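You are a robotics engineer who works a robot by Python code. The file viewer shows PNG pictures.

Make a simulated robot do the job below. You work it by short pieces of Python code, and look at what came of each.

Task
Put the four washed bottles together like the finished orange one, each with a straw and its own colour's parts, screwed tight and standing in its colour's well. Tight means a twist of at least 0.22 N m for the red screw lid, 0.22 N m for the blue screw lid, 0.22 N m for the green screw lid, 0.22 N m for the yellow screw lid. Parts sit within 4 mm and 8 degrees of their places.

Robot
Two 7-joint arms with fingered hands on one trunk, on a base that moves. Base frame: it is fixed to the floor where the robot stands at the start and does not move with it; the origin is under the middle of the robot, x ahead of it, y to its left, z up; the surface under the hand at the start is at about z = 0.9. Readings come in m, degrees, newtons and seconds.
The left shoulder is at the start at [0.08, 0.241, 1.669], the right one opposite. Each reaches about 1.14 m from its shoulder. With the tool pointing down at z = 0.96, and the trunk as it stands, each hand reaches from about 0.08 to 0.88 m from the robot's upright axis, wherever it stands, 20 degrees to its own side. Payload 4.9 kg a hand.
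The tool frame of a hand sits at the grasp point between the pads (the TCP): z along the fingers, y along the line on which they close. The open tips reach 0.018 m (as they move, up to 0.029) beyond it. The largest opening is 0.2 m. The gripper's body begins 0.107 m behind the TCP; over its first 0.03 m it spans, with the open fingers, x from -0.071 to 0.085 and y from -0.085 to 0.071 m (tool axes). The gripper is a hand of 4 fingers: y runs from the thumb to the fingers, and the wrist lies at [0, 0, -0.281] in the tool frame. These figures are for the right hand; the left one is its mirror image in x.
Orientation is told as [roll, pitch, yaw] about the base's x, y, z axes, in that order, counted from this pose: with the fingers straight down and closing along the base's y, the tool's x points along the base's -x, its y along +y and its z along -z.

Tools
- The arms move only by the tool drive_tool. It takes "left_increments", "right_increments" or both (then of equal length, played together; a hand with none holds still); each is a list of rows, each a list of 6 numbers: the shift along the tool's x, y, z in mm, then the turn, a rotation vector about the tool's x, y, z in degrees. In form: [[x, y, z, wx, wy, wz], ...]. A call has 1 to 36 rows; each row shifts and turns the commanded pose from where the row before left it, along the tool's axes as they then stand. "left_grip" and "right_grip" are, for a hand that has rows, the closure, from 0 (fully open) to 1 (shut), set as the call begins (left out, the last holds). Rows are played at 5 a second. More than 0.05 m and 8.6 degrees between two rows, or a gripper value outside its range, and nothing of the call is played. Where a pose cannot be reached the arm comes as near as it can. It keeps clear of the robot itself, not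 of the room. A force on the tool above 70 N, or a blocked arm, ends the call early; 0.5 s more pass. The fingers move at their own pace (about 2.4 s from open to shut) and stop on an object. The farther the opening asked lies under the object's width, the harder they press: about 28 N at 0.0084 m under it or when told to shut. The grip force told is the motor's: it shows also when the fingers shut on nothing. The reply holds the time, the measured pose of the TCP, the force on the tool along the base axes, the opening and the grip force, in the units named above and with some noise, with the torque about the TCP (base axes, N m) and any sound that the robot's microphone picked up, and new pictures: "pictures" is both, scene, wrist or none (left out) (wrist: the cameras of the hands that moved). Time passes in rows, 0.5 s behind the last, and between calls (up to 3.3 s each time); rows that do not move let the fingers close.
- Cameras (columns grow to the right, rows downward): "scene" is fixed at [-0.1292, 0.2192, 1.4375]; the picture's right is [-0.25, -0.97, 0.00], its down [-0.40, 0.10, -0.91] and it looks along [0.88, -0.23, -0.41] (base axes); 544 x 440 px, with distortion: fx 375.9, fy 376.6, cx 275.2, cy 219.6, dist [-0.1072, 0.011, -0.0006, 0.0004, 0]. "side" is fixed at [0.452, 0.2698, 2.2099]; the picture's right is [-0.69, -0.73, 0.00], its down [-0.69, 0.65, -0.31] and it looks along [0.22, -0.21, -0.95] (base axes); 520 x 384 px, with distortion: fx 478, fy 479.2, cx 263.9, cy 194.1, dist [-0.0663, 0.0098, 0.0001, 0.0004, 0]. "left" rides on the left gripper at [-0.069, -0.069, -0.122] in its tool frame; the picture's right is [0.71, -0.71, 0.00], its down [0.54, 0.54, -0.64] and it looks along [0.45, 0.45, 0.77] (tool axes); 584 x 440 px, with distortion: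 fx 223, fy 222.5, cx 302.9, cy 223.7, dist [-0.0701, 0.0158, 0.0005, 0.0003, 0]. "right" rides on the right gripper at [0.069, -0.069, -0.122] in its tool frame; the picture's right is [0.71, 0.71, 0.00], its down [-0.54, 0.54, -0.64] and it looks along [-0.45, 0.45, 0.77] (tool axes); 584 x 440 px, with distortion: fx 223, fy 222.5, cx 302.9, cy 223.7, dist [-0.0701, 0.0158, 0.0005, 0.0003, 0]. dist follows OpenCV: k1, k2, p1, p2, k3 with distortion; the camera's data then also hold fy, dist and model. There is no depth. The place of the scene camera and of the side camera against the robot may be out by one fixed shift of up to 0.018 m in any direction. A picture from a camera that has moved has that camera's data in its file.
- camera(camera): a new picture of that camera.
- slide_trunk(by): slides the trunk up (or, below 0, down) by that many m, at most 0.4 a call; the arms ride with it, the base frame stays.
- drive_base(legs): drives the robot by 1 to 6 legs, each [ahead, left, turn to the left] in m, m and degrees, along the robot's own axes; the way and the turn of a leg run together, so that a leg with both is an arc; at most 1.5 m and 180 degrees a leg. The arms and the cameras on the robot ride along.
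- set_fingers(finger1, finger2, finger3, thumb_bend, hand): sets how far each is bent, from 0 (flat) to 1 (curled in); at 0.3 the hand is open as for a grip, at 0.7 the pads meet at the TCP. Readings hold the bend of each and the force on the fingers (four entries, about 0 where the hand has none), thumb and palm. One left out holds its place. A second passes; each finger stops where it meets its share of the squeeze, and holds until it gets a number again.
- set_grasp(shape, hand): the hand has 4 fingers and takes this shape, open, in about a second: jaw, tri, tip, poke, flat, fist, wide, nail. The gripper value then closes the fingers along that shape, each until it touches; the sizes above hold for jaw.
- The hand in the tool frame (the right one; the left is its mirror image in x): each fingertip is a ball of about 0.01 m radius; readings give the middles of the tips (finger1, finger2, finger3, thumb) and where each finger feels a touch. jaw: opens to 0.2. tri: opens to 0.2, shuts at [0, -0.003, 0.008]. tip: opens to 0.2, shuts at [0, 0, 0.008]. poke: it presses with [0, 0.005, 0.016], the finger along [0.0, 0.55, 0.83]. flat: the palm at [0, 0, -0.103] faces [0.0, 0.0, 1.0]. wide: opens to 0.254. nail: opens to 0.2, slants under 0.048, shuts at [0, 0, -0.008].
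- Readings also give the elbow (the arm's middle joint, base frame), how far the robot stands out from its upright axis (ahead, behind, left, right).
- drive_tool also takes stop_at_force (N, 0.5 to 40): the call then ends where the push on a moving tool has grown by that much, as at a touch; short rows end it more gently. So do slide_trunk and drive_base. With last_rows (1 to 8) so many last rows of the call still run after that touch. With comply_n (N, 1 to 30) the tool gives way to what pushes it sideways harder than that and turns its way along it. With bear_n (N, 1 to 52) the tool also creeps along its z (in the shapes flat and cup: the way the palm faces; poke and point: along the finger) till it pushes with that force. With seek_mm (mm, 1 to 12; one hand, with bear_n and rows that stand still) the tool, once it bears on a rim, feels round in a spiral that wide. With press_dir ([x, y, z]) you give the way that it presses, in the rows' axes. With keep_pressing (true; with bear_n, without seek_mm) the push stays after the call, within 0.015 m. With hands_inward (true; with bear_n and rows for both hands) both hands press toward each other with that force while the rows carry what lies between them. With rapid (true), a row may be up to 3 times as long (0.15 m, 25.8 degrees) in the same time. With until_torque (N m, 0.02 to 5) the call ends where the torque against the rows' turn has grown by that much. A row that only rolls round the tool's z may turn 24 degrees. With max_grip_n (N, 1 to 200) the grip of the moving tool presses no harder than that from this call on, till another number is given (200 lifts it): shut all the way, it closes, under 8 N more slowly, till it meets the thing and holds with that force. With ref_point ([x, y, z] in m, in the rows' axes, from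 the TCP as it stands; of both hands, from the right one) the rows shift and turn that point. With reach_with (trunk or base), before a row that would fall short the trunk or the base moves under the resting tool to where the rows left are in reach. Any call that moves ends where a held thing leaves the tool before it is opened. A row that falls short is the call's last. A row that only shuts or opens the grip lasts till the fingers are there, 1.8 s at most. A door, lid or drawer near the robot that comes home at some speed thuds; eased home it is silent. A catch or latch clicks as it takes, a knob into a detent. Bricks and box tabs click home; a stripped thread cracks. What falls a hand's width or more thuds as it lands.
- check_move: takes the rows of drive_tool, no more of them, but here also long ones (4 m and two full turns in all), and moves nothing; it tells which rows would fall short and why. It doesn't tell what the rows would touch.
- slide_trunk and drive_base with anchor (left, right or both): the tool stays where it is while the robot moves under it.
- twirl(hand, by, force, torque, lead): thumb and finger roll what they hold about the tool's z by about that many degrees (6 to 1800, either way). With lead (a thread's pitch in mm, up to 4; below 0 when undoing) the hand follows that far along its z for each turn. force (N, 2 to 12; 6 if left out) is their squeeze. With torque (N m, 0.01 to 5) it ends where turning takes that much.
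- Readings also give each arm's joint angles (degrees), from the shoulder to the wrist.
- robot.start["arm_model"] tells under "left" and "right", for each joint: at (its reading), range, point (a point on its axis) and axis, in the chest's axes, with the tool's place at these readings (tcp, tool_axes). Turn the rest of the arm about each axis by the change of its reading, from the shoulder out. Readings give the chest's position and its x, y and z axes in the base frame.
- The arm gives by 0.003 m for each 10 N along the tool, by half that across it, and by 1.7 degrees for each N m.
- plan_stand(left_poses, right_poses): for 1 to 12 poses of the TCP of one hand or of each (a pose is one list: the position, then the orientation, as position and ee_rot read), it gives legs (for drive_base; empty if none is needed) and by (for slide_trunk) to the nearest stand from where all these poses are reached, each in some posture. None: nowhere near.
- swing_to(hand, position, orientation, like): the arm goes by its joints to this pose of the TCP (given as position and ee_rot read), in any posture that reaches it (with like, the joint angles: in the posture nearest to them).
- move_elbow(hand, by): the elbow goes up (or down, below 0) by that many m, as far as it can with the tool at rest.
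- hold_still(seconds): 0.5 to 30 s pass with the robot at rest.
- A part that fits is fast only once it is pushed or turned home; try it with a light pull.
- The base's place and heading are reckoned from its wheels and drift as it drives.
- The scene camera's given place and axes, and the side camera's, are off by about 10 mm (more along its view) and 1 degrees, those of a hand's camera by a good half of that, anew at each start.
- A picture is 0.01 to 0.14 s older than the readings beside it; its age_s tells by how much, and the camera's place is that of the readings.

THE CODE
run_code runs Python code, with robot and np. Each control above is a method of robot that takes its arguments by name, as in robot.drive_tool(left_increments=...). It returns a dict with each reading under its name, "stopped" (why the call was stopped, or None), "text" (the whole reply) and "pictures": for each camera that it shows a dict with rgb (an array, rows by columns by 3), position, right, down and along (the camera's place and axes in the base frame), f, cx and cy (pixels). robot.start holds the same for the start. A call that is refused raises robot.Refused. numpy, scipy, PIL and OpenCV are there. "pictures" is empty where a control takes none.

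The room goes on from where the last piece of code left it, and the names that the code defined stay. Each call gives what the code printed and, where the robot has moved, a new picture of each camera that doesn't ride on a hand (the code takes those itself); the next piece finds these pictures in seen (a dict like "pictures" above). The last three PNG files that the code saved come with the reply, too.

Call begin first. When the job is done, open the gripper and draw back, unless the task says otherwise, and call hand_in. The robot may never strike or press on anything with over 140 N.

Request:
begin()

```text
The code runs in /workdir/runs/start0.
clock: 0.0
left_position: [0.6534, 0.1792, 1.212]
left_ee_rot: [-0.1, 0.1, 0.0]
left_ft_force: [-0.5, -0.3, -0.4]
left_wrist_torque: [-0.02, -0.01, -0.01]
left_opening: 0.2
left_grip_force: 0.0
left_shape: jaw
left_bend: [0.3, 0.3, 0.3, 0.3]
left_finger forces: [0.0, 0.0, 0.0, 0.0, 0.0, 0.0]
left_fingertips: [[-0.1095, 0.0003, 0.0083], [-0.0001, 0.1098, 0.0085], [0.1101, -0.0002, 0.0078], [0.0002, -0.1104, 0.0084]]
left_joint angles: [46.2, 65.8, -92.0, 103.7, -114.2, 93.7, -32.8]
left_elbow: [0.3899, 0.5046, 1.4845]
right_position: [0.6224, -0.2693, 1.2091]
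right_ee_rot: [0.1, 0.0, 0.0]
right_ft_force: [-0.1, -0.5, 0.5]
right_wrist_torque: [-0.02, 0.01, -0.02]
right_opening: 0.2
right_grip_force: 0.0
right_shape: jaw
right_bend: [0.3, 0.3, 0.3, 0.3]
right_finger forces: [0.0, 0.0, 0.0, 0.0, 0.0, 0.0]
right_fingertips: [[0.1094, 0.0005, 0.0081], [0.0001, 0.1083, 0.0078], [-0.109, 0.0004, 0.0081], [0.0, -0.1092, 0.0086]]
right_joint angles: [55.2, 41.0, -72.8, 109.4, 44.0, -115.6, -54.8]
right_elbow: [0.2835, -0.4681, 1.3388]
trunk travel left (down, up): [-0.687, 0.153]
robot x, y, heading: [0.0023, 0.0019, 0.1]
stands out: [0.775, 0.3, 0.593, 0.557]
chest position: [0.0077, 0.0001, 1.6693]
chest axes: [[1.0, 0.0, -0.0045], [0.0, 1.0, 0.0001], [0.0045, -0.0001, 1.0]]
at 0 s; pictures: scene, side
```

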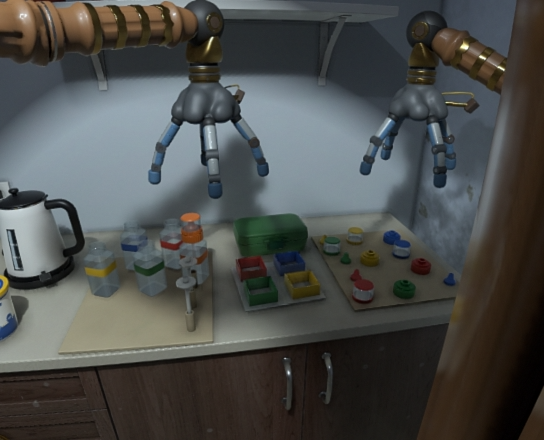

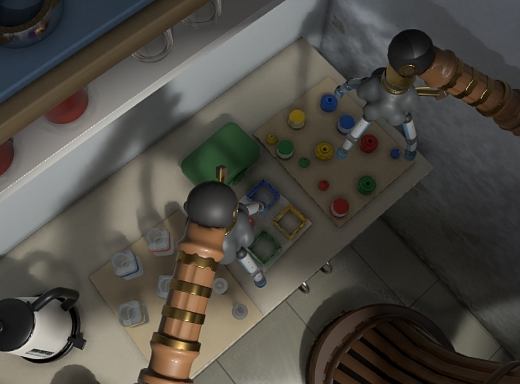

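```python
import numpy as np, cv2, json
from PIL import Image
print(robot.start.keys())
print(robot.start['arm_model'])
def save(p,name,scale=2,crop=None):
    im=p['rgb'] if isinstance(p,dict) else p
    if crop: im=im[crop[1]:crop[3],crop[0]:crop[2]]
    im=cv2.resize(np.ascontiguousarray(im),None,fx=scale,fy=scale,interpolation=cv2.INTER_CUBIC)
    Image.fromarray(im).save(name)
P={}
for c in ['left','right','scene','side']:
    r=robot.camera(camera=c)
    P[c]=r['pictures'][c]
    print({k:v for k,v in P[c].items() if k!='rgb'})
save(P['left'],'l.png');save(P['right'],'r.png');save(P['scene'],'s.png',3,(40,180,480,380))
print(r.keys())
```

```text
dict_keys(['stopped', 'text', 'clock', 'left_position', 'left_ee_rot', 'left_ft_force', 'left_wrist_torque', 'left_opening', 'left_grip_force', 'left_shape', 'left_bend', 'left_finger forces', 'left_fingertips', 'left_joint angles', 'left_elbow', 'right_position', 'right_ee_rot', 'right_ft_force', 'right_wrist_torque', 'right_opening', 'right_grip_force', 'right_shape', 'right_bend', 'right_finger forces', 'right_fingertips', 'right_joint angles', 'right_elbow', 'trunk travel left (down, up)', 'robot x, y, heading', 'stands out', 'chest position', 'chest axes', 'pictures', 'arm_model'])
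{'left': {'at': [46.21, 65.8, -92.04, 103.74, -114.17, 93.66, -32.8], 'range': [[-107.0, 107.0], [-66.0, 124.0], [-147.0, 147.0], [2.0, 147.0], [-164.0, 164.0], [-115.0, 115.0], [-172.0, 172.0]], 'point': [[0.072, 0.2411, 0.1108], [0.0725, 0.2411, 0.0005], [0.1574, 0.3294, -0.0542], [0.385, 0.5064, -0.1828], [0.4889, 0.4152, -0.1904], [0.6407, 0.1799, -0.1713], [0.6412, 0.1799, -0.2413]], 'axis': [[-0.0045, 0.0001, 1.0], [0.7218, -0.6921, 0.0033], [-0.6331, -0.6584, 0.4071], [-0.3051, -0.2711, -0.9129], [-0.5407, 0.8385, -0.0683], [0.8402, 0.5423, 0.0068], [-0.0081, 0.0001, 1.0]], 'slides': [False, False, False, False, False, False, False], 'tcp': [0.643, 0.1799, -0.452], 'tool_axes': [[-1.0, -0.0007, -0.0081], [-0.0007, 1.0, -0.0001], [0.0081, -0.0001, -1.0]]}, 'right': {'at': [55.21, 41.01, -72.79, 109.39, 43.95, -115.56, -54.81], 'range': [[-107.0, 107.0], [-66.0, 124.0], [-147.0, 147.0], [2.0, 147.0], [-164.0, 164.0], [-115.0, 115.0], [-172.0, 172.0]], 'point': [[0.072, -0.2408, 0.1108], [0.0725, -0.2408, 0.0005], [0.1231, -0.3131, -0.1005], [0.2791, -0.4669, -0.3279], [0.4034, -0.4142, -0.2969], [0.6093, -0.2682, -0.1742], [0.6099, -0.2683, -0.2442]], 'axis': [[0.0045, -0.0001, -1.0], [-0.8212, -0.5706, -0.0037], [0.3778, -0.539, -0.7528], [0.1654, -0.7607, 0.6277], [0.7339, 0.5201, 0.4369], [0.5764, -0.8172, 0.0047], [0.0078, -0.0003, -1.0]], 'slides': [False, False, False, False, False, False, False], 'tcp': [0.6115, -0.2683, -0.4549], 'tool_axes': [[-1.0, -0.0001, -0.0078], [-0.0001, 1.0, -0.0003], [0.0078, -0.0003, -1.0]]}}
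{'position': array([0.7229, 0.1123, 1.3322]), 'right': array([-7.068e-01, -7.074e-01,  7.000e-04]), 'down': array([-0.5412,  0.5415,  0.6434]), 'along': array([-0.4555,  0.4544, -0.7656]), 'f': 223.0, 'cx': 302.9, 'cy': 223.7, 'fy': 222.5, 'dist': array([-0.0701,  0.0158,  0.0005,  0.0003,  0.    ]), 'model': 'radial', 'age_s': 0.046}
{'position': array([ 0.553 , -0.3378,  1.3314]), 'right': array([-7.078e-01,  7.064e-01, -4.000e-04]), 'down': array([0.5406, 0.5421, 0.6434]), 'along': array([ 0.4547,  0.4551, -0.7656]), 'f': 223.0, 'cx': 302.9, 'cy': 223.7, 'fy': 222.5, 'dist': array([-0.0701,  0.0158,  0.0005,  0.0003,  0.    ]), 'model': 'radial', 'age_s': 0.026}
{'position': array([-0.1292,  0.2192,  1.4375]), 'right': array([-0.2515, -0.9679,  0.    ]), 'down': array([-0.3955,  0.1027, -0.9127]), 'along': array([ 0.8834, -0.2295, -0.4086]), 'f': 375.9, 'cx': 275.2, 'cy': 219.6, 'fy': 376.6, 'dist': array([-0.1072,  0.011 , -0.0006,  0.0004,  0.    ]), 'model': 'radial', 'age_s': 0.042}
{'position': array([0.452 , 0.2698, 2.2099]), 'right': array([-0.6884, -0.7253,  0.    ]), 'down': array([-0.6898,  0.6547, -0.3092]), 'along': array([ 0.2242, -0.2128, -0.951 ]), 'f': 478.0, 'cx': 263.9, 'cy': 194.1, 'fy': 479.2, 'dist': array([-0.0663,  0.0098,  0.0001,  0.0004,  0.    ]), 'model': 'radial', 'age_s': 0.028}
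dict_keys(['stopped', 'text', 'taken', 'pictures'])
at 0 s; pictures: l.png, r.png, s.png
```

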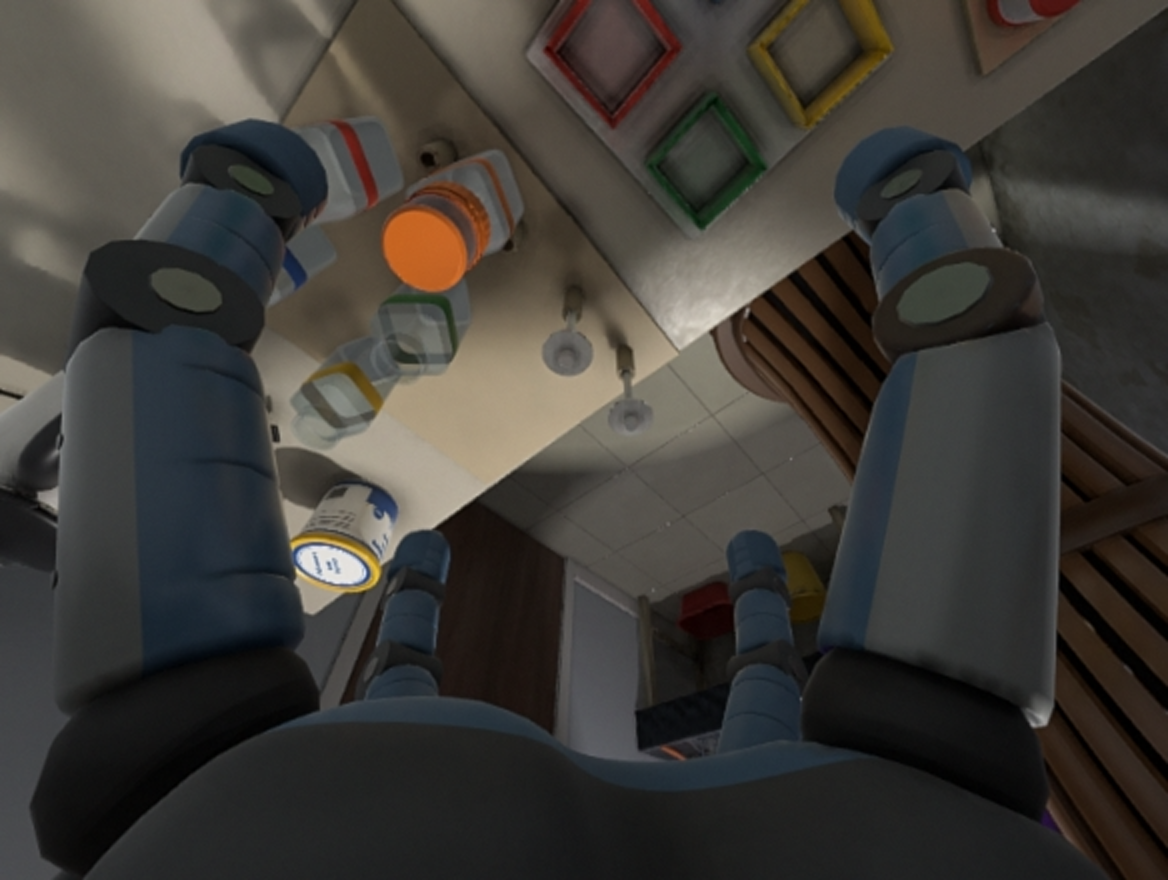

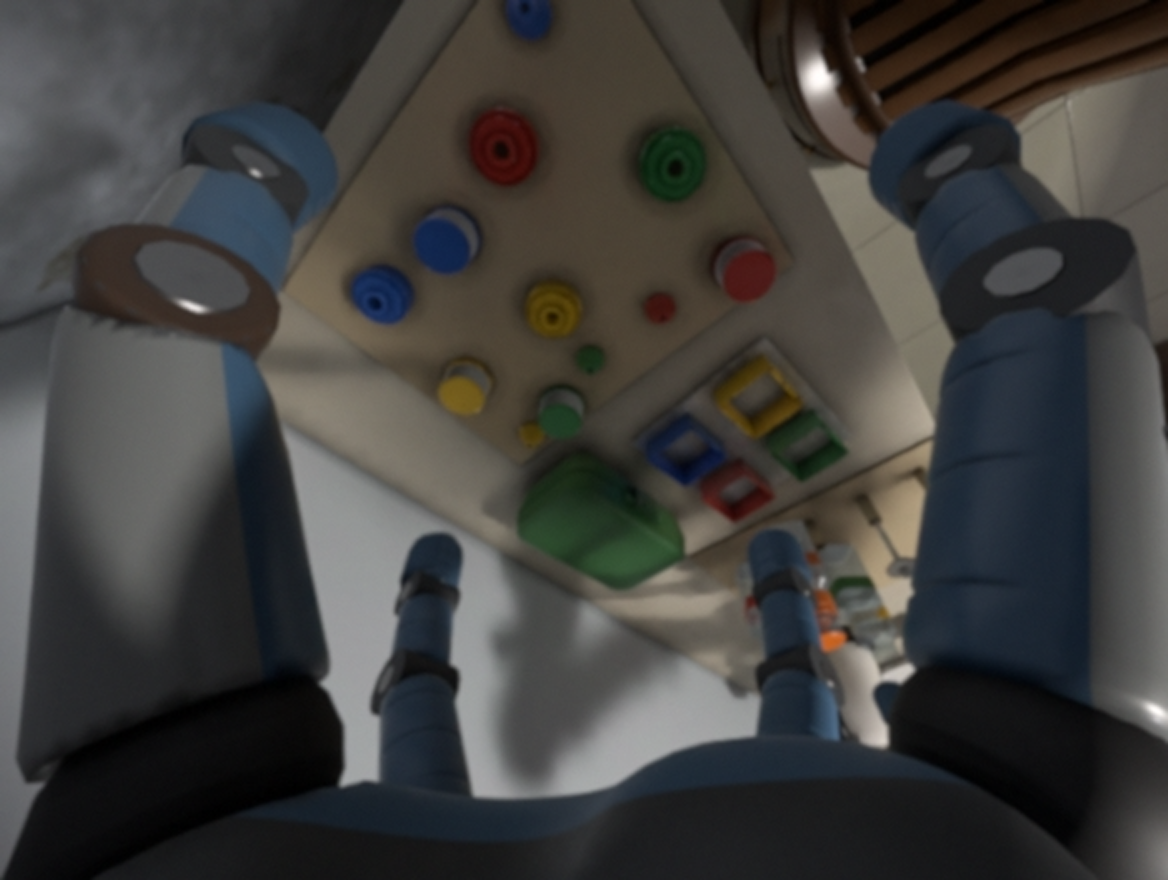

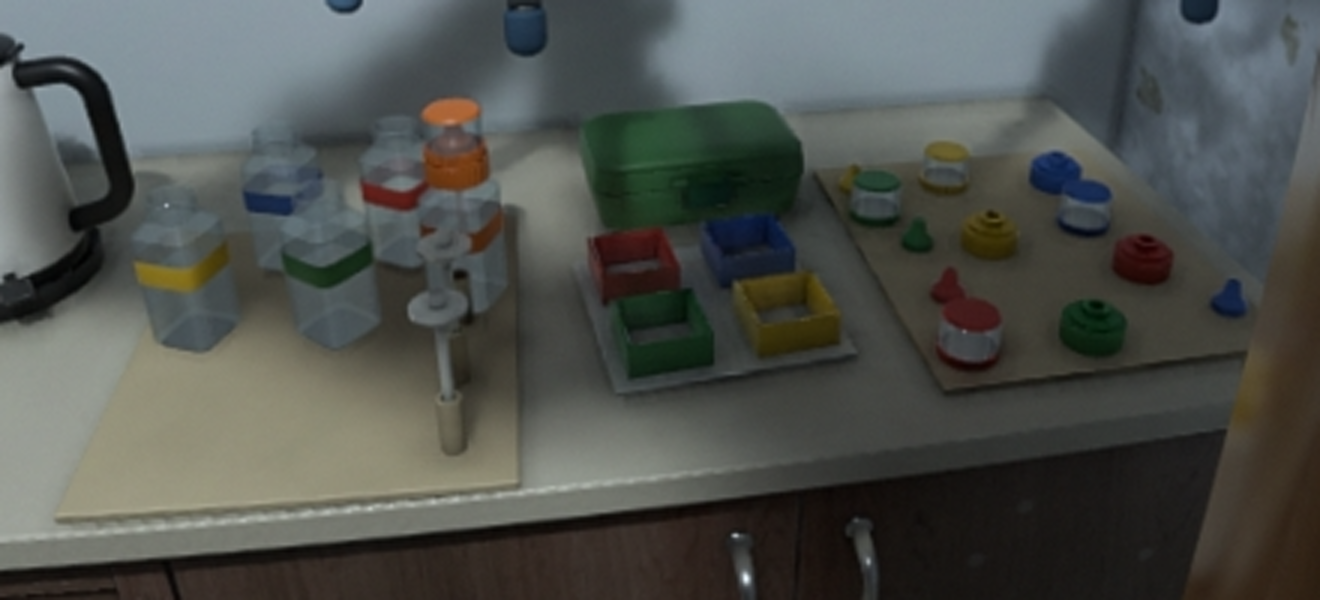

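```python
import time
from scipy.spatial.transform import Rotation as Rot
np.set_printoptions(precision=4,suppress=True,linewidth=160)
R0=np.diag([-1.,1,-1])
def Rof(rpy): return Rot.from_euler('xyz',rpy,degrees=True).as_matrix()@R0
def rpyof(R): return Rot.from_matrix(R@R0.T).as_euler('xyz',degrees=True)
def KD(p): return np.array([[p['f'],0,p['cx']],[0,p['fy'],p['cy']],[0,0,1.]]),np.array(p['dist'],float)
def Rc(p): return np.array([p['right'],p['down'],p['along']]).T
def ray(p,u,v):
    K,D=KD(p)
    x=cv2.undistortPointsIter(np.array([[[u,v]]],float),K,D,None,None,(3,100,1e-10))[0,0]
    d=Rc(p)@np.array([x[0],x[1],1.]); return np.array(p['position']),d/np.linalg.norm(d)
def onz(p,u,v,z):
    o,d=ray(p,u,v); return o+d*(z-o[2])/d[2]
def proj(p,X):
    X=np.atleast_2d(np.array(X,float)); K,D=KD(p)
    c=(X-p['position'])@Rc(p)
    return cv2.projectPoints(c,np.zeros(3),np.zeros(3),K,D)[0][:,0]
def tri(obs):
    A=np.zeros((3,3));b=np.zeros(3);rs=[]
    for p,u,v in obs:
        o,d=ray(p,u,v);M=np.eye(3)-np.outer(d,d);A+=M;b+=M@o;rs.append((o,M))
    X=np.linalg.solve(A,b)
    return X,[round(float(np.linalg.norm(M@(X-o))),4) for o,M in rs]
def cam(c): return robot.camera(camera=c)['pictures'][c]
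save(P['side'],'a.png',5,(80,190,280,350)); save(P['side'],'b.png',5,(230,70,440,280)); save(P['scene'],'c.png',7,(70,200,230,350))
```

```text
at 0 s; pictures: a.png, b.png, c.png
```

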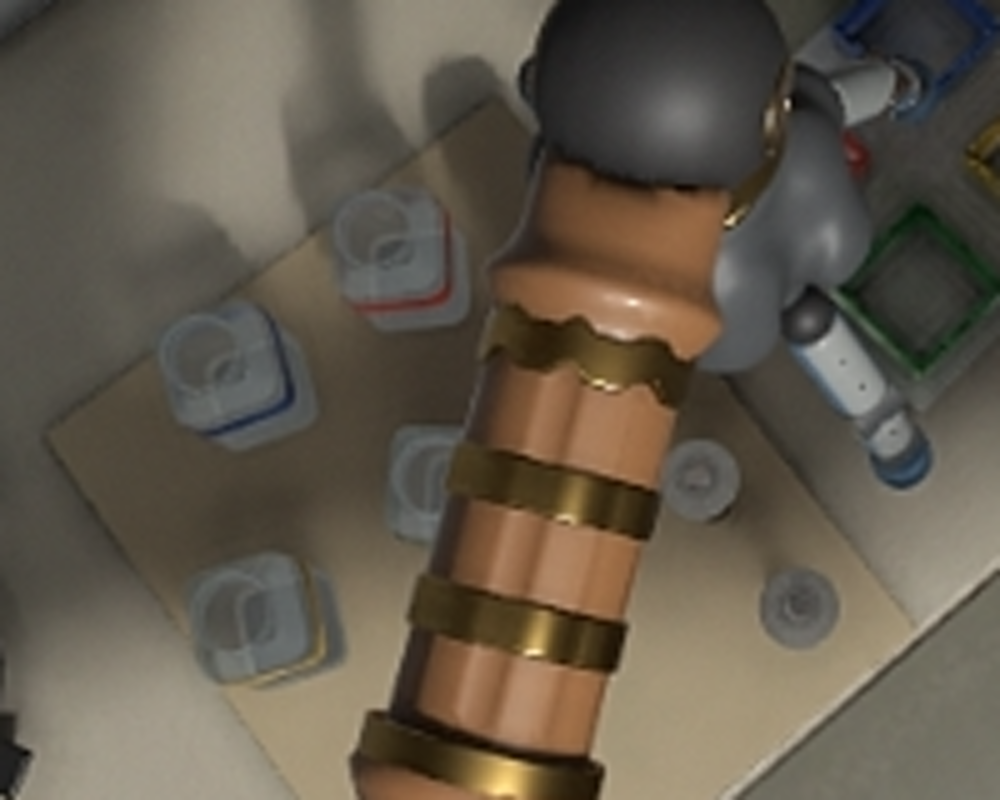

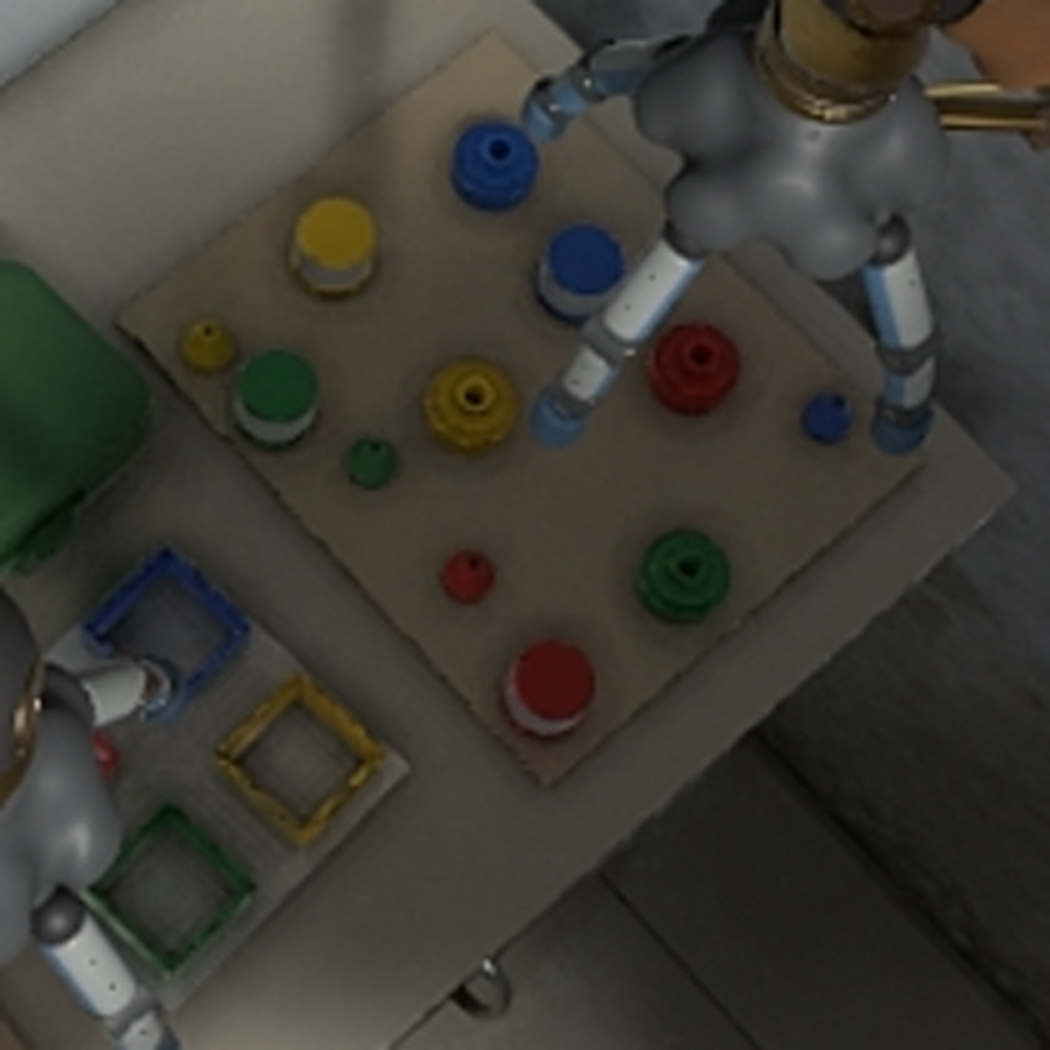

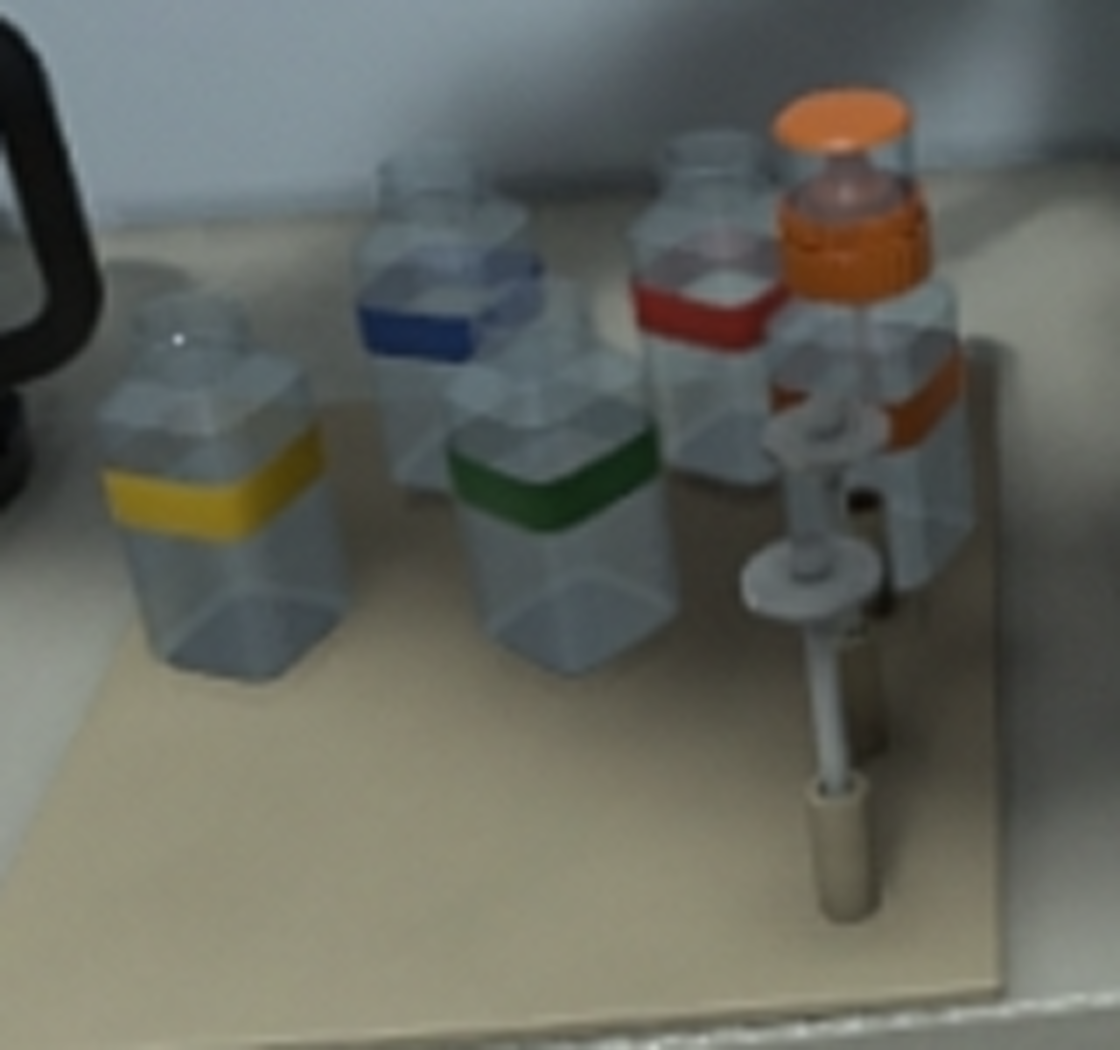

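```python
def px(x,y,s,crop=(0,0)): return ((x+.5)/s-.5+crop[0],(y+.5)/s-.5+crop[1])
S=lambda x,y:(P['scene'],*px(x,y,7,(70,200)))
S3=lambda x,y:(P['scene'],*px(x,y,3,(40,180)))
L=lambda x,y:(P['left'],*px(x,y,2))
Rr=lambda x,y:(P['right'],*px(x,y,2))
A=lambda x,y:(P['side'],*px(x,y,5,(80,190)))
B=lambda x,y:(P['side'],*px(x,y,5,(230,70)))
print('orange top',tri([S(843,120),L(425,250)]))
print('straw1',tri([S(812,580),L(630,415),A(799,607)]))
print('straw2',tri([S(826,437),L(567,352),A(700,479)]))
print('yellow neck',tri([S(190,315),A(232,610)]))
print('blue neck',tri([S(428,162),A(197,350)]))
print('red neck',tri([S(712,150),A(372,228)]))
print('mat corner',tri([S(1003,990),L(680,350),A(915,625)]))
print('red cap top',tri([S3(971,315),B(553,680),Rr(746,275)]))
print('green cap top',tri([S3(876,183),B(278,385),Rr(560,418)]))
print('yel cap top',tri([S3(946,153),B(336,235),Rr(462,394)]))
print('blue cap top',tri([S3(1086,191),B(585,262),Rr(443,245)]))
print('red lid',tri([S3(1148,238),B(700,355),Rr(501,150)]))
print('green lid',tri([S3(1097,302),B(687,566),Rr(675,167)]))
print('yel lid',tri([S3(993,213),B(474,394),Rr(551,317)]))
print('blue lid',tri([S3(1059,155),B(499,149),Rr(374,302)]))
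print('rmat corner',tri([S3(947,390),B(545,785),Rr(793,263)]))
```

```text
orange top (array([0.7411, 0.2213, 1.0736]), [0.0125, 0.0125])
straw1 (array([0.5506, 0.2485, 1.0111]), [0.0155, 0.0119, 0.0081])
straw2 (array([0.6304, 0.2414, 1.0124]), [0.0159, 0.0117, 0.0082])
yellow neck (array([0.7484, 0.4497, 1.0155]), [0.0068, 0.0068])
blue neck (array([0.8609, 0.3797, 1.0161]), [0.009, 0.009])
red neck (array([0.8485, 0.2722, 1.0141]), [0.0111, 0.0111])
mat corner (array([0.5073, 0.2076, 0.8832]), [0.0166, 0.0134, 0.0122])
red cap top (array([ 0.5652, -0.1611,  0.9255]), [0.0216, 0.0209, 0.01])
green cap top (array([ 0.8035, -0.1743,  0.9244]), [0.023, 0.018, 0.0104])
yel cap top (array([ 0.8526, -0.2711,  0.9217]), [0.0258, 0.0179, 0.01])
blue cap top (array([ 0.737 , -0.3704,  0.9172]), [0.025, 0.0197, 0.0082])
red lid (array([ 0.6446, -0.3783,  0.9137]), [0.0266, 0.0232, 0.0092])
green lid (array([ 0.5569, -0.2705,  0.9212]), [0.024, 0.0245, 0.0099])
yel lid (array([ 0.7207, -0.2581,  0.9201]), [0.0252, 0.0205, 0.0094])
blue lid (array([ 0.8293, -0.3919,  0.9121]), [0.0277, 0.0194, 0.0092])
rmat corner (array([ 0.5266, -0.1242,  0.8891]), [0.0231, 0.0227, 0.0117])
at 0 s; pictures: none, as the robot has not moved
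```

```python
save(P['scene'],'a.png',2); save(P['side'],'b.png',2)
ST={'r':robot.start}
LOG=[]
def upd(r):
    if 'left_position' in r: ST['r']=r
    return r
def pose(h):
    r=ST['r']; return np.array(r[h+'_position'],float),Rof(r[h+'_ee_rot'])
def brief(r,h):
    print(h,'t=%.1f'%r['clock'],'pos',np.array(r[h+'_position']),'rot',r[h+'_ee_rot'],'F',r[h+'_ft_force'],'T',r[h+'_wrist_torque'],'open',r[h+'_opening'],'gf',r[h+'_grip_force'],'stop',r['stopped'])
def rows_to(p0,Ra,p1,Rb,step=0.03,astep=7,nmin=1):
    rv=Rot.from_matrix(Ra.T@Rb).as_rotvec()
    n=max(nmin,int(np.ceil(np.linalg.norm(p1-p0)/step-1e-9)),int(np.ceil(np.degrees(np.linalg.norm(rv))/astep-1e-9)))
    rows=[];R=Ra.copy();dR=Rot.from_rotvec(rv/n).as_matrix()
    for i in range(n):
        d=R.T@((p1-p0)/n)*1000
        rows.append([float(x) for x in list(d)+list(np.degrees(rv/n))]);R=R@dR
    return rows
print(robot.start['text'][:300])
for k in ['left_position','left_ee_rot','left_fingertips']: print(k,repr(robot.start[k]))
print([m for m in dir(robot) if not m.startswith('_')])
```

```text
clock: 0.0
left_position: [0.6534, 0.1792, 1.212]
left_ee_rot: [-0.1, 0.1, 0.0]
left_ft_force: [-0.5, -0.3, -0.4]
left_wrist_torque: [-0.02, -0.01, -0.01]
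left_opening: 0.2
left_grip_force: 0.0
left_shape: jaw
left_bend: [0.3, 0.3, 0.3, 0.3]
left_finger forces: [0.0, 0.0, 0.0, 0.0, 0.0, 0.0]
left_fi
left_position [0.6534, 0.1792, 1.212]
left_ee_rot [-0.1, 0.1, 0.0]
left_fingertips [[-0.1095, 0.0003, 0.0083], [-0.0001, 0.1098, 0.0085], [0.1101, -0.0002, 0.0078], [0.0002, -0.1104, 0.0084]]
['Refused', 'start']
at 0 s; pictures: a.png, b.png
```

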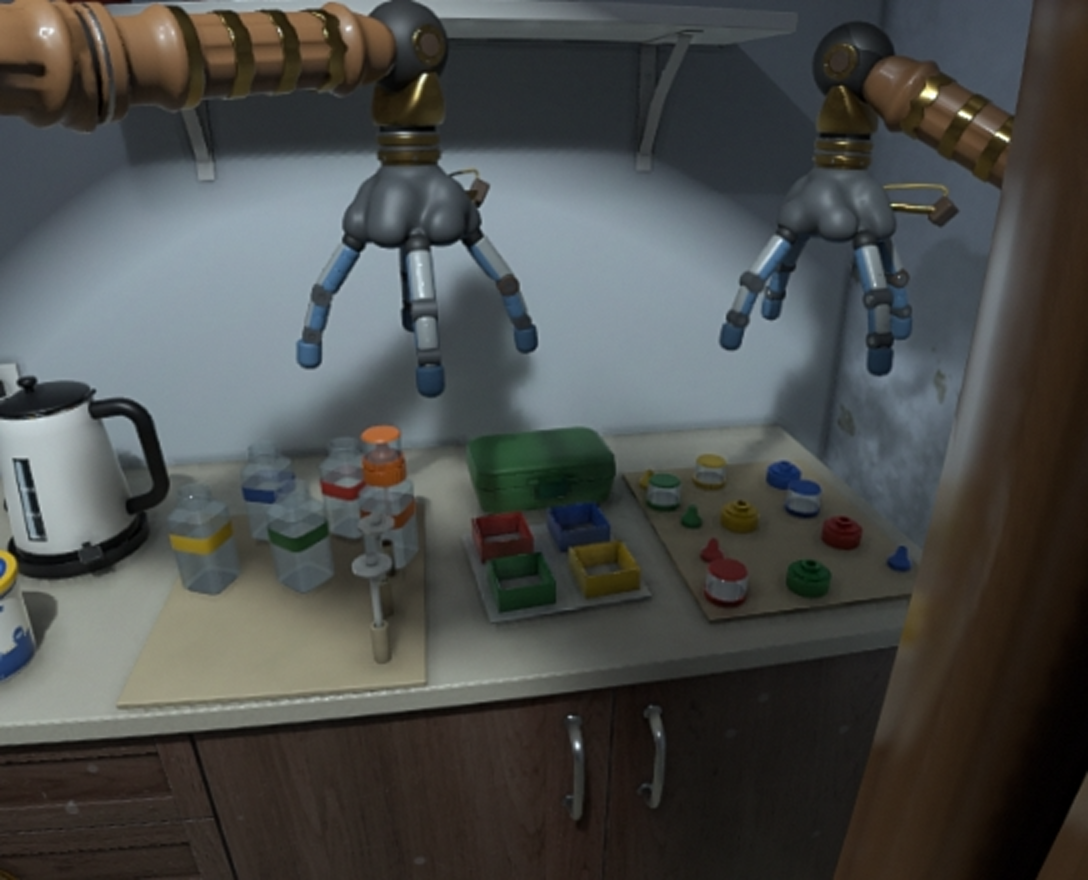

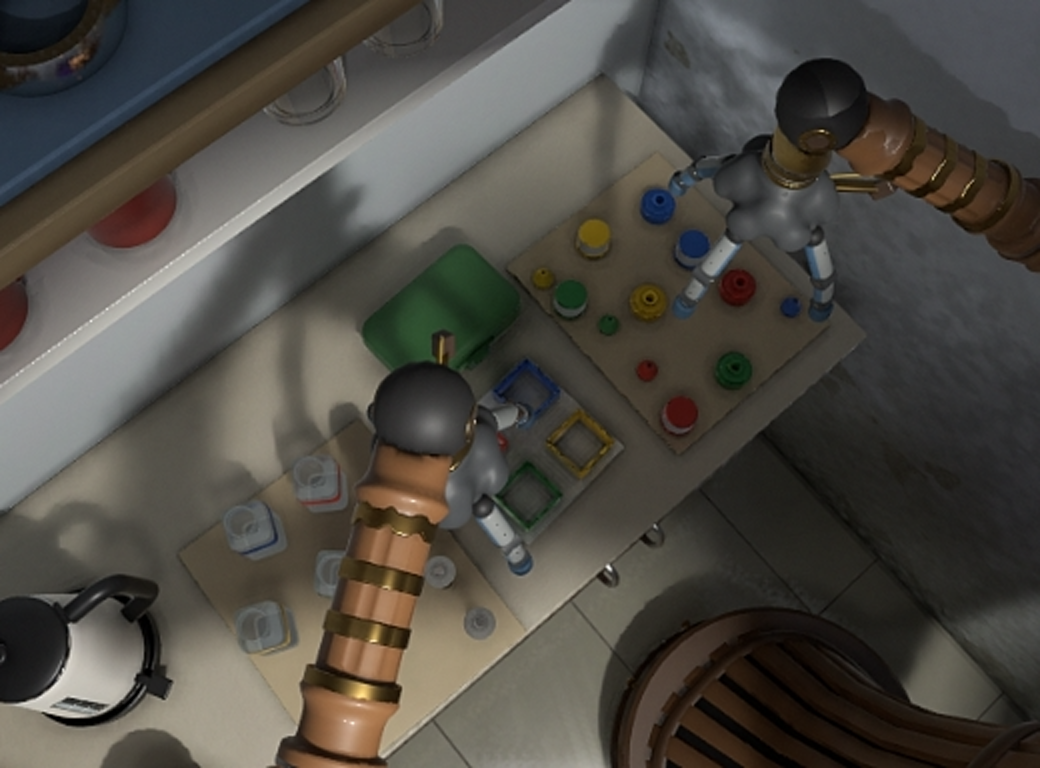

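```python
sd=P['side'];sc=P['scene']
for n,(x,y,z) in dict(back=(602,73,.9),front=(862,337,.9),wallfloor1=(765,432,0),wallfloor2=(990,665,0),kettle=(130,590,1.08),back2=(0,512,.9)).items(): print(n,onz(sd,*px(x,y,2),z))
# shelf front edge
for z in [1.4,1.45,1.5,1.55]:
    print(z,onz(sd,*px(300,190,2),z),onz(sc,*px(795,17,2),z) )
o,d=ray(sc,*px(795,17,2));print([ (o+d*(x-o[0])/d[0]) for x in (.8,.85,.9)])
o,d=ray(sc,*px(643,168,2));print([ (o+d*(x-o[0])/d[0]) for x in (1.05,)])
o,d=ray(sc,*px(830,440,2));print([ (o+d*(x-o[0])/d[0]) for x in (1.05,)])
```

```text
back [ 1.0692 -0.4812  0.9   ]
front [ 0.4794 -0.4363  0.9   ]
wallfloor1 [ 0.5019 -0.5624  0.    ]
wallfloor2 [-0.2225 -0.5311  0.    ]
kettle [0.8612 0.5292 1.08  ]
back2 [1.1421 0.6437 0.9   ]
1.4 [0.9397 0.1099 1.4   ] [-0.4308  0.4004  1.4   ]
1.45 [0.9096 0.1197 1.45  ] [-0.0287  0.1588  1.45  ]
1.5 [0.8795 0.1296 1.5   ] [ 0.3734 -0.0828  1.5   ]
1.55 [0.8494 0.1395 1.55  ] [ 0.7755 -0.3244  1.55  ]
[array([ 0.8   , -0.3392,  1.553 ]), array([ 0.85  , -0.3692,  1.5593]), array([ 0.9   , -0.3992,  1.5655])]
[array([ 1.05  , -0.2391,  1.3496])]
[array([ 1.05  , -0.6693,  0.8257])]
at 0 s; pictures: none, as the robot has not moved
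```

```python
CMD={h:pose(h) for h in ('left','right')}
def drive(h,rows,grip=None,**kw):
    a={h+'_increments':rows}
    if grip is not None: a[h+'_grip']=grip
    r=upd(robot.drive_tool(**a,**kw)); return r
def go(h,p=None,rpy=None,R=None,step=0.03,astep=7,grip=None,fix=True,v=True,**kw):
    p0,Ra=pose(h)
    p1=p0 if p is None else np.array(p,float)
    Rb=R if R is not None else (Ra if rpy is None else Rof(rpy))
    rows=rows_to(p0,Ra,p1,Rb,step,astep)
    for i in range(0,len(rows),36):
        r=drive(h,rows[i:i+36],grip,**kw)
        if r['stopped']: break
    if v: brief(r,h)
    return r
VIEWS=[]
def snap(h,name=None,s=2,crop=None):
    p=cam(h); p['tcp'],p['R']=pose(h); p['h']=h; VIEWS.append(p)
    if name: save(p,name,s,crop)
    print('view',len(VIEWS)-1)
    return p
for h in ('left','right'):
    p=P[h];p['tcp'],p['R']=pose(h);p['h']=h;VIEWS.append(p)
r=go('left',[0.70,0.30,1.17],[0,0,0]); print(r['text'])
snap('left','a.png')
```

```text
left t=2.1 pos [0.6976 0.3023 1.1716] rot [-0.1, 0.1, 0.0] F [0.3, 0.2, -0.1] T [0.01, -0.01, 0.01] open 0.2 gf 0.1 stop None
clock: 2.1
left_position: [0.6976, 0.3023, 1.1716]
left_ee_rot: [-0.1, 0.1, 0.0]
left_ft_force: [0.3, 0.2, -0.1]
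left_wrist_torque: [0.01, -0.01, 0.01]
left_opening: 0.2
left_grip_force: 0.1
left_shape: jaw
left_bend: [0.3, 0.3, 0.3, 0.3]
left_finger forces: [0.0, 0.1, 0.1, 0.0, 0.1, 0.0]
left_fingertips: [[-0.1095, 0.0003, 0.0083], [-0.0001, 0.1098, 0.0085], [0.1101, -0.0002, 0.0078], [0.0002, -0.1104, 0.0084]]
left_joint angles: [53.3, 66.5, -94.0, 93.3, -113.8, 87.6, -48.7]
left_elbow: [0.3583, 0.5464, 1.489]
right_position: [0.6231, -0.2684, 1.2091]
right_ee_rot: [0.1, 0.0, 0.0]
right_ft_force: [0.2, 0.5, 0.8]
right_wrist_torque: [0.0, 0.0, 0.0]
right_opening: 0.2
right_grip_force: 0.1
right_shape: jaw
right_bend: [0.3, 0.3, 0.3, 0.3]
right_finger forces: [0.0, 0.0, 0.0, 0.0, 0.0, 0.1]
right_fingertips: [[0.1094, 0.0005, 0.0081], [0.0001, 0.1083, 0.0078], [-0.109, 0.0004, 0.0081], [0.0, -0.1092, 0.0086]]
right_joint angles: [55.1, 41.1, -72.7, 109.3, 44.0, -115.6, -54.8]
right_elbow: [0.2859, -0.4654, 1.3397]
left joints allow a turn about the tool's z of: [120.0, -240.0]
trunk travel left (down, up): [-0.687, 0.153]
robot x, y, heading: [0.0023, 0.0019, 0.1]
stands out: [0.819, 0.3, 0.634, 0.556]
chest position: [0.0071, -0.0003, 1.6693]
chest axes: [[1.0, 0.0, -0.0046], [0.0, 1.0, -0.0004], [0.0046, 0.0004, 1.0]]
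view 2
at 2 s; pictures: scene, side, a.png
```

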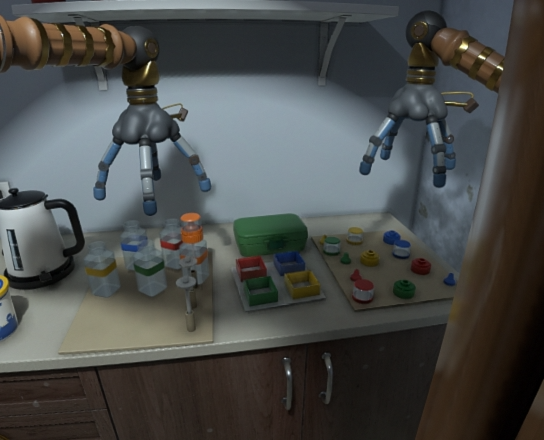

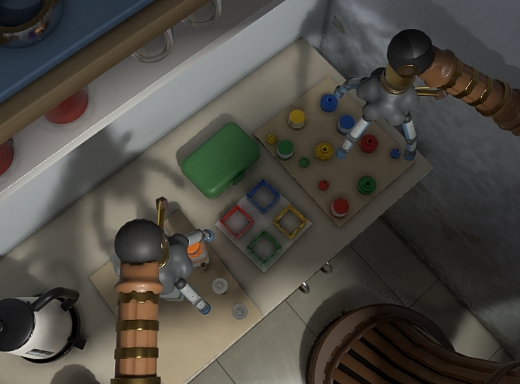

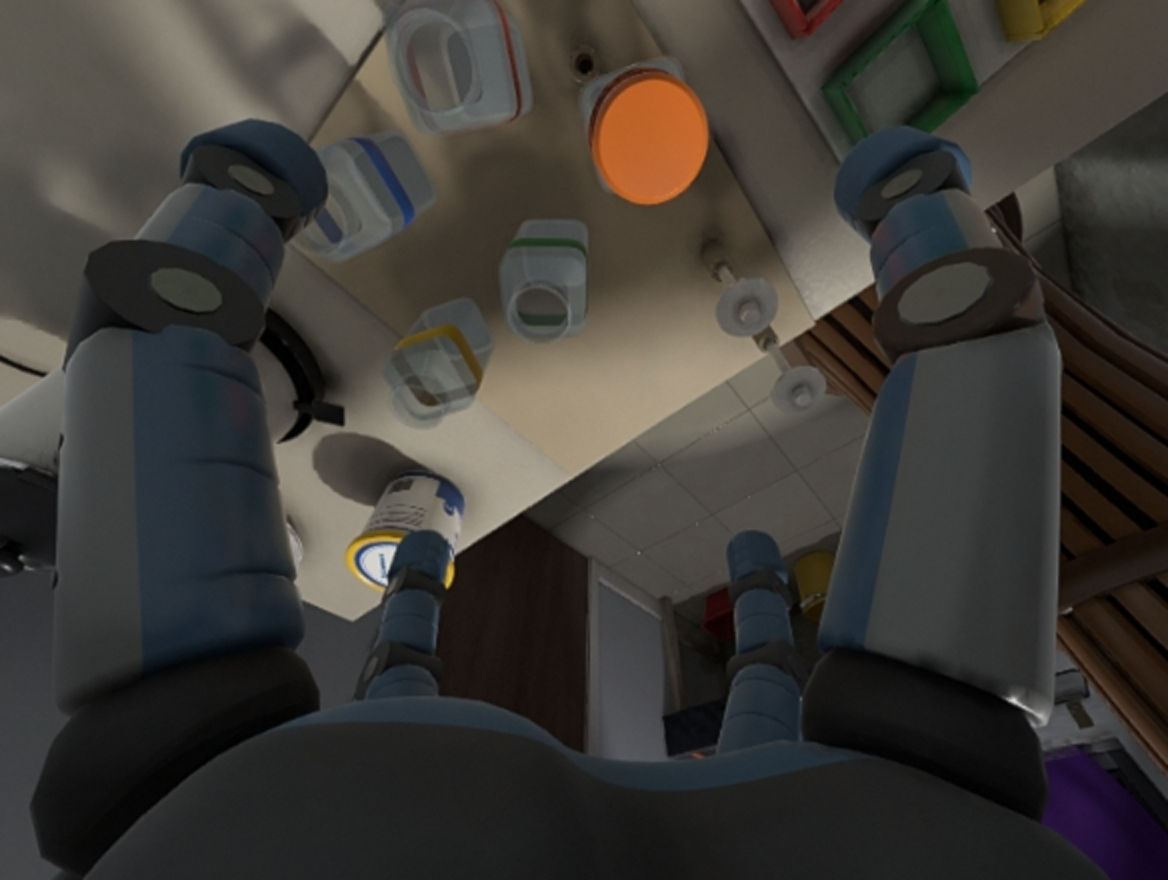

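```python
r=upd(robot.set_grasp(shape='wide',hand='left'))
r=go('left',[0.64,0.40,1.20],[0,0,-45]); snap('left','a.png')
r=go('left',[0.68,0.30,1.18],[0,0,-100]); snap('left','b.png')
save(seen['side'],'c.png',2)
```

```text
left t=5.0 pos [0.6407 0.3979 1.1989] rot [0.6, 0.1, -45.0] F [0.2, -0.3, 0.4] T [0.01, 0.04, -0.04] open 0.2538 gf 0.1 stop None
view 3
left t=7.1 pos [0.6834 0.3001 1.18  ] rot [-0.1, -0.2, -100.1] F [-0.4, 0.4, -0.2] T [-0.02, 0.0, 0.03] open 0.2538 gf 0.0 stop None
view 4
at 7 s; pictures: scene, side, a.png, b.png, c.png
```

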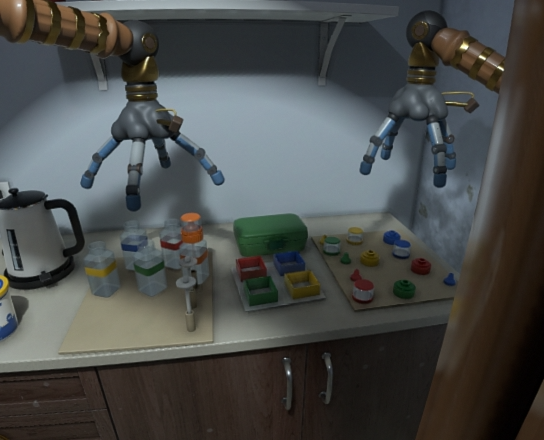

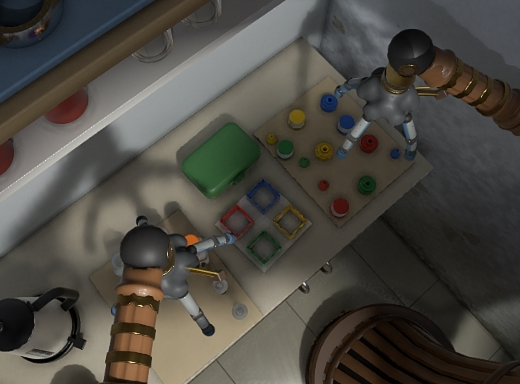

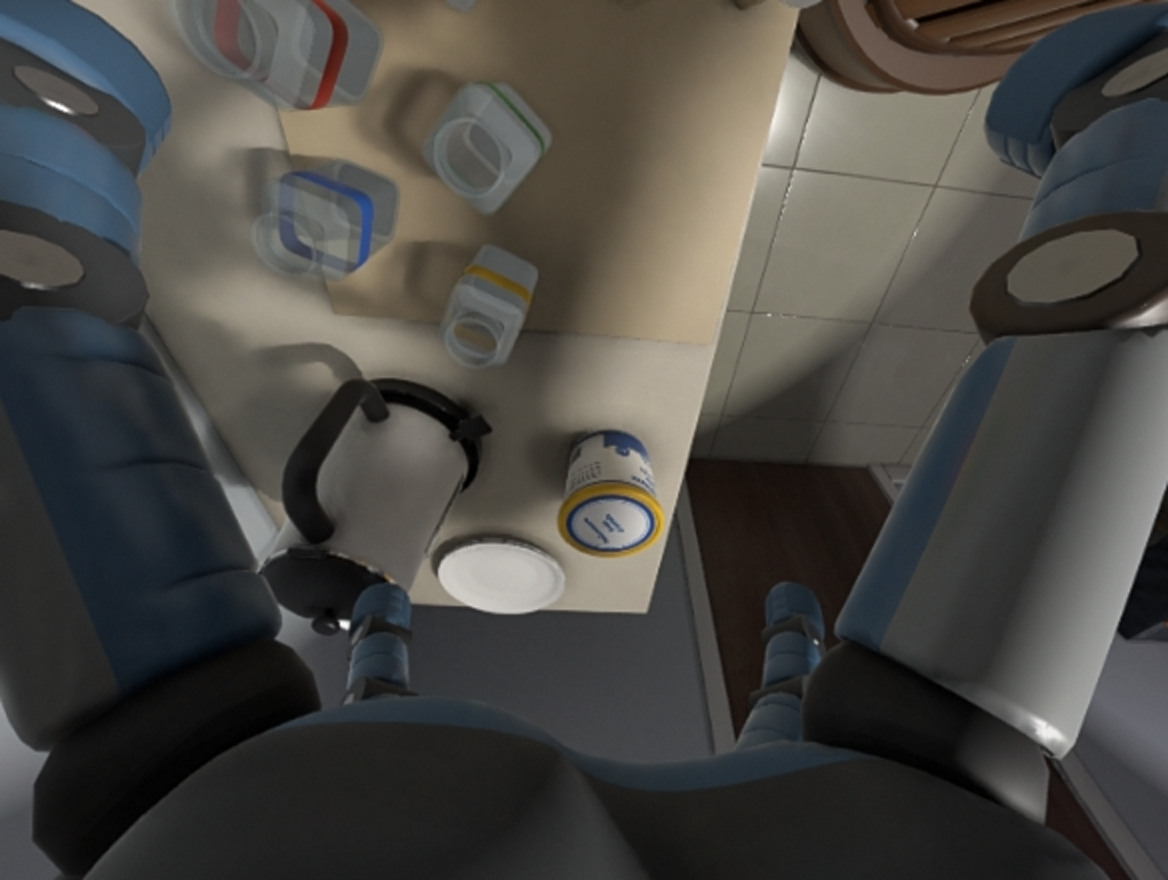

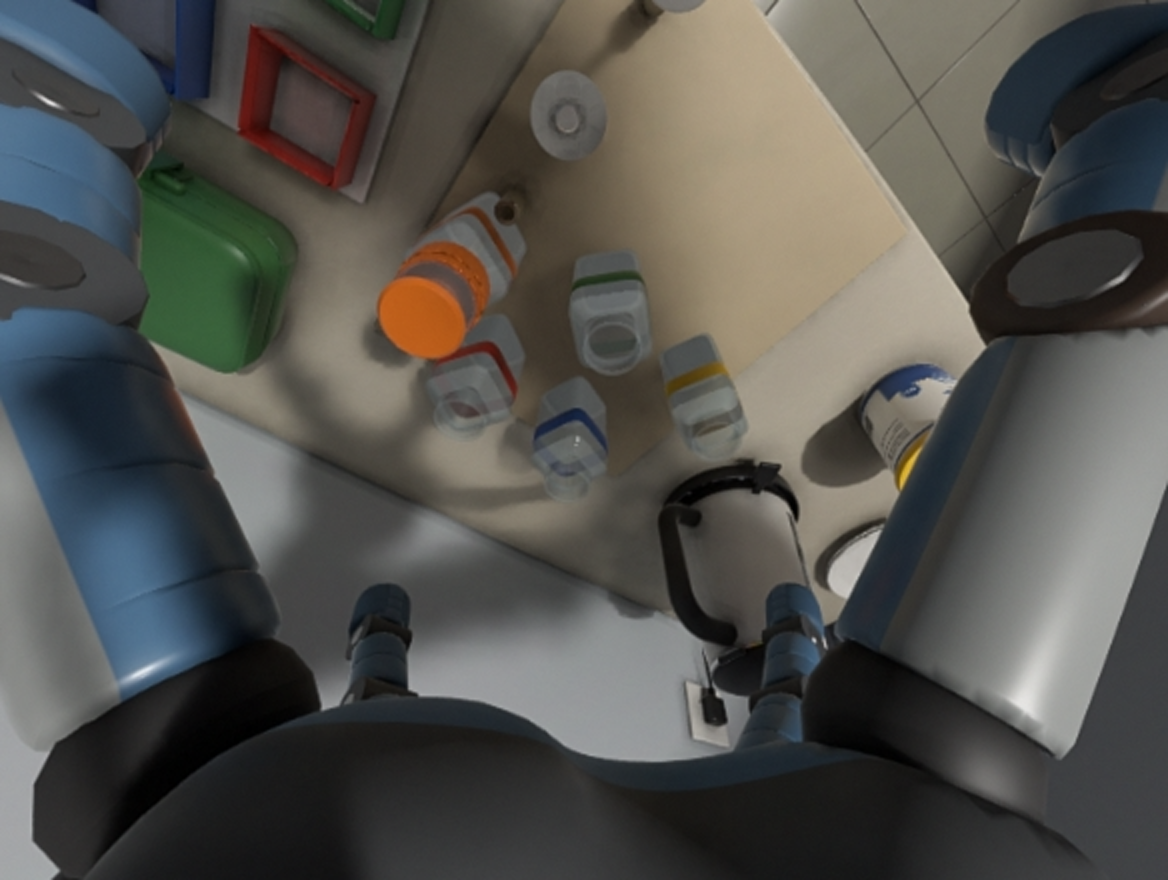

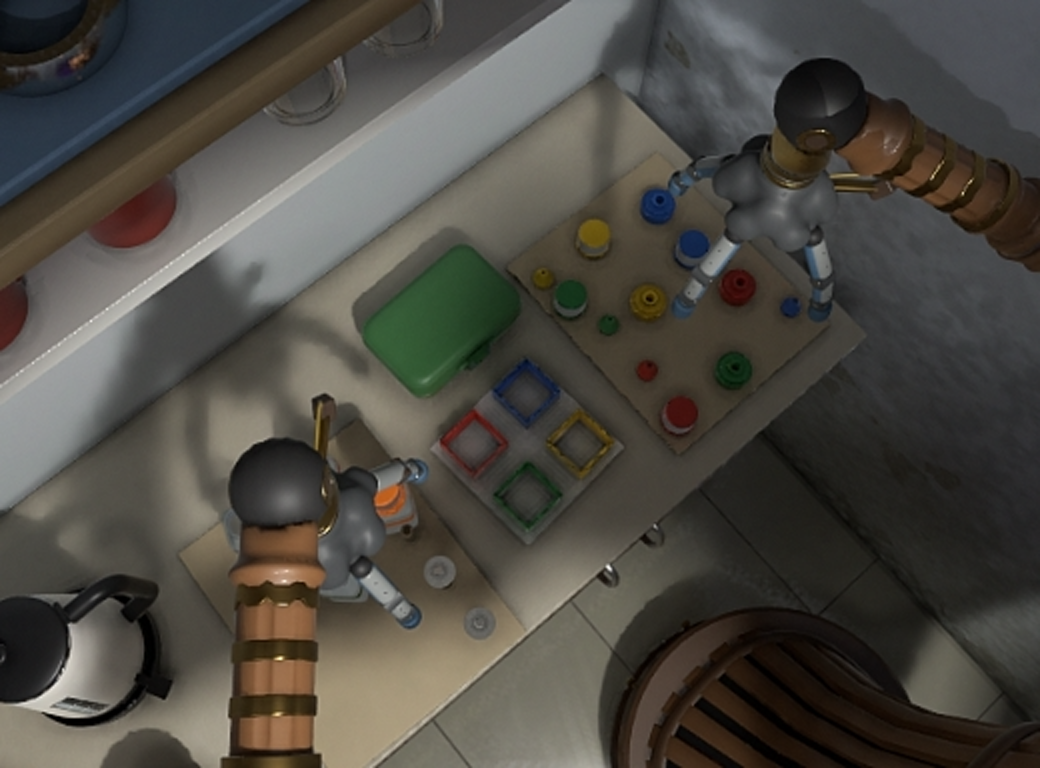

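```python
def enh(im,g=1.0):
    im=im.astype(np.float32); lo,hi=np.percentile(im,0.5),np.percentile(im,99.8)
    return (np.clip((im-lo)/(hi-lo),0,1)**g*255).astype(np.uint8)
def zoom(p,name,crop,s,e=True):
    im=p['rgb'][crop[1]:crop[3],crop[0]:crop[2]]
    save(enh(im) if e else im,name,s)
zoom(VIEWS[3],'a.png',(80,0,290,195),5)
zoom(VIEWS[4],'b.png',(175,80,385,260),5)
zoom(VIEWS[2],'c.png',(140,0,420,220),4)
```

```text
at 7 s; pictures: a.png, b.png, c.png
```

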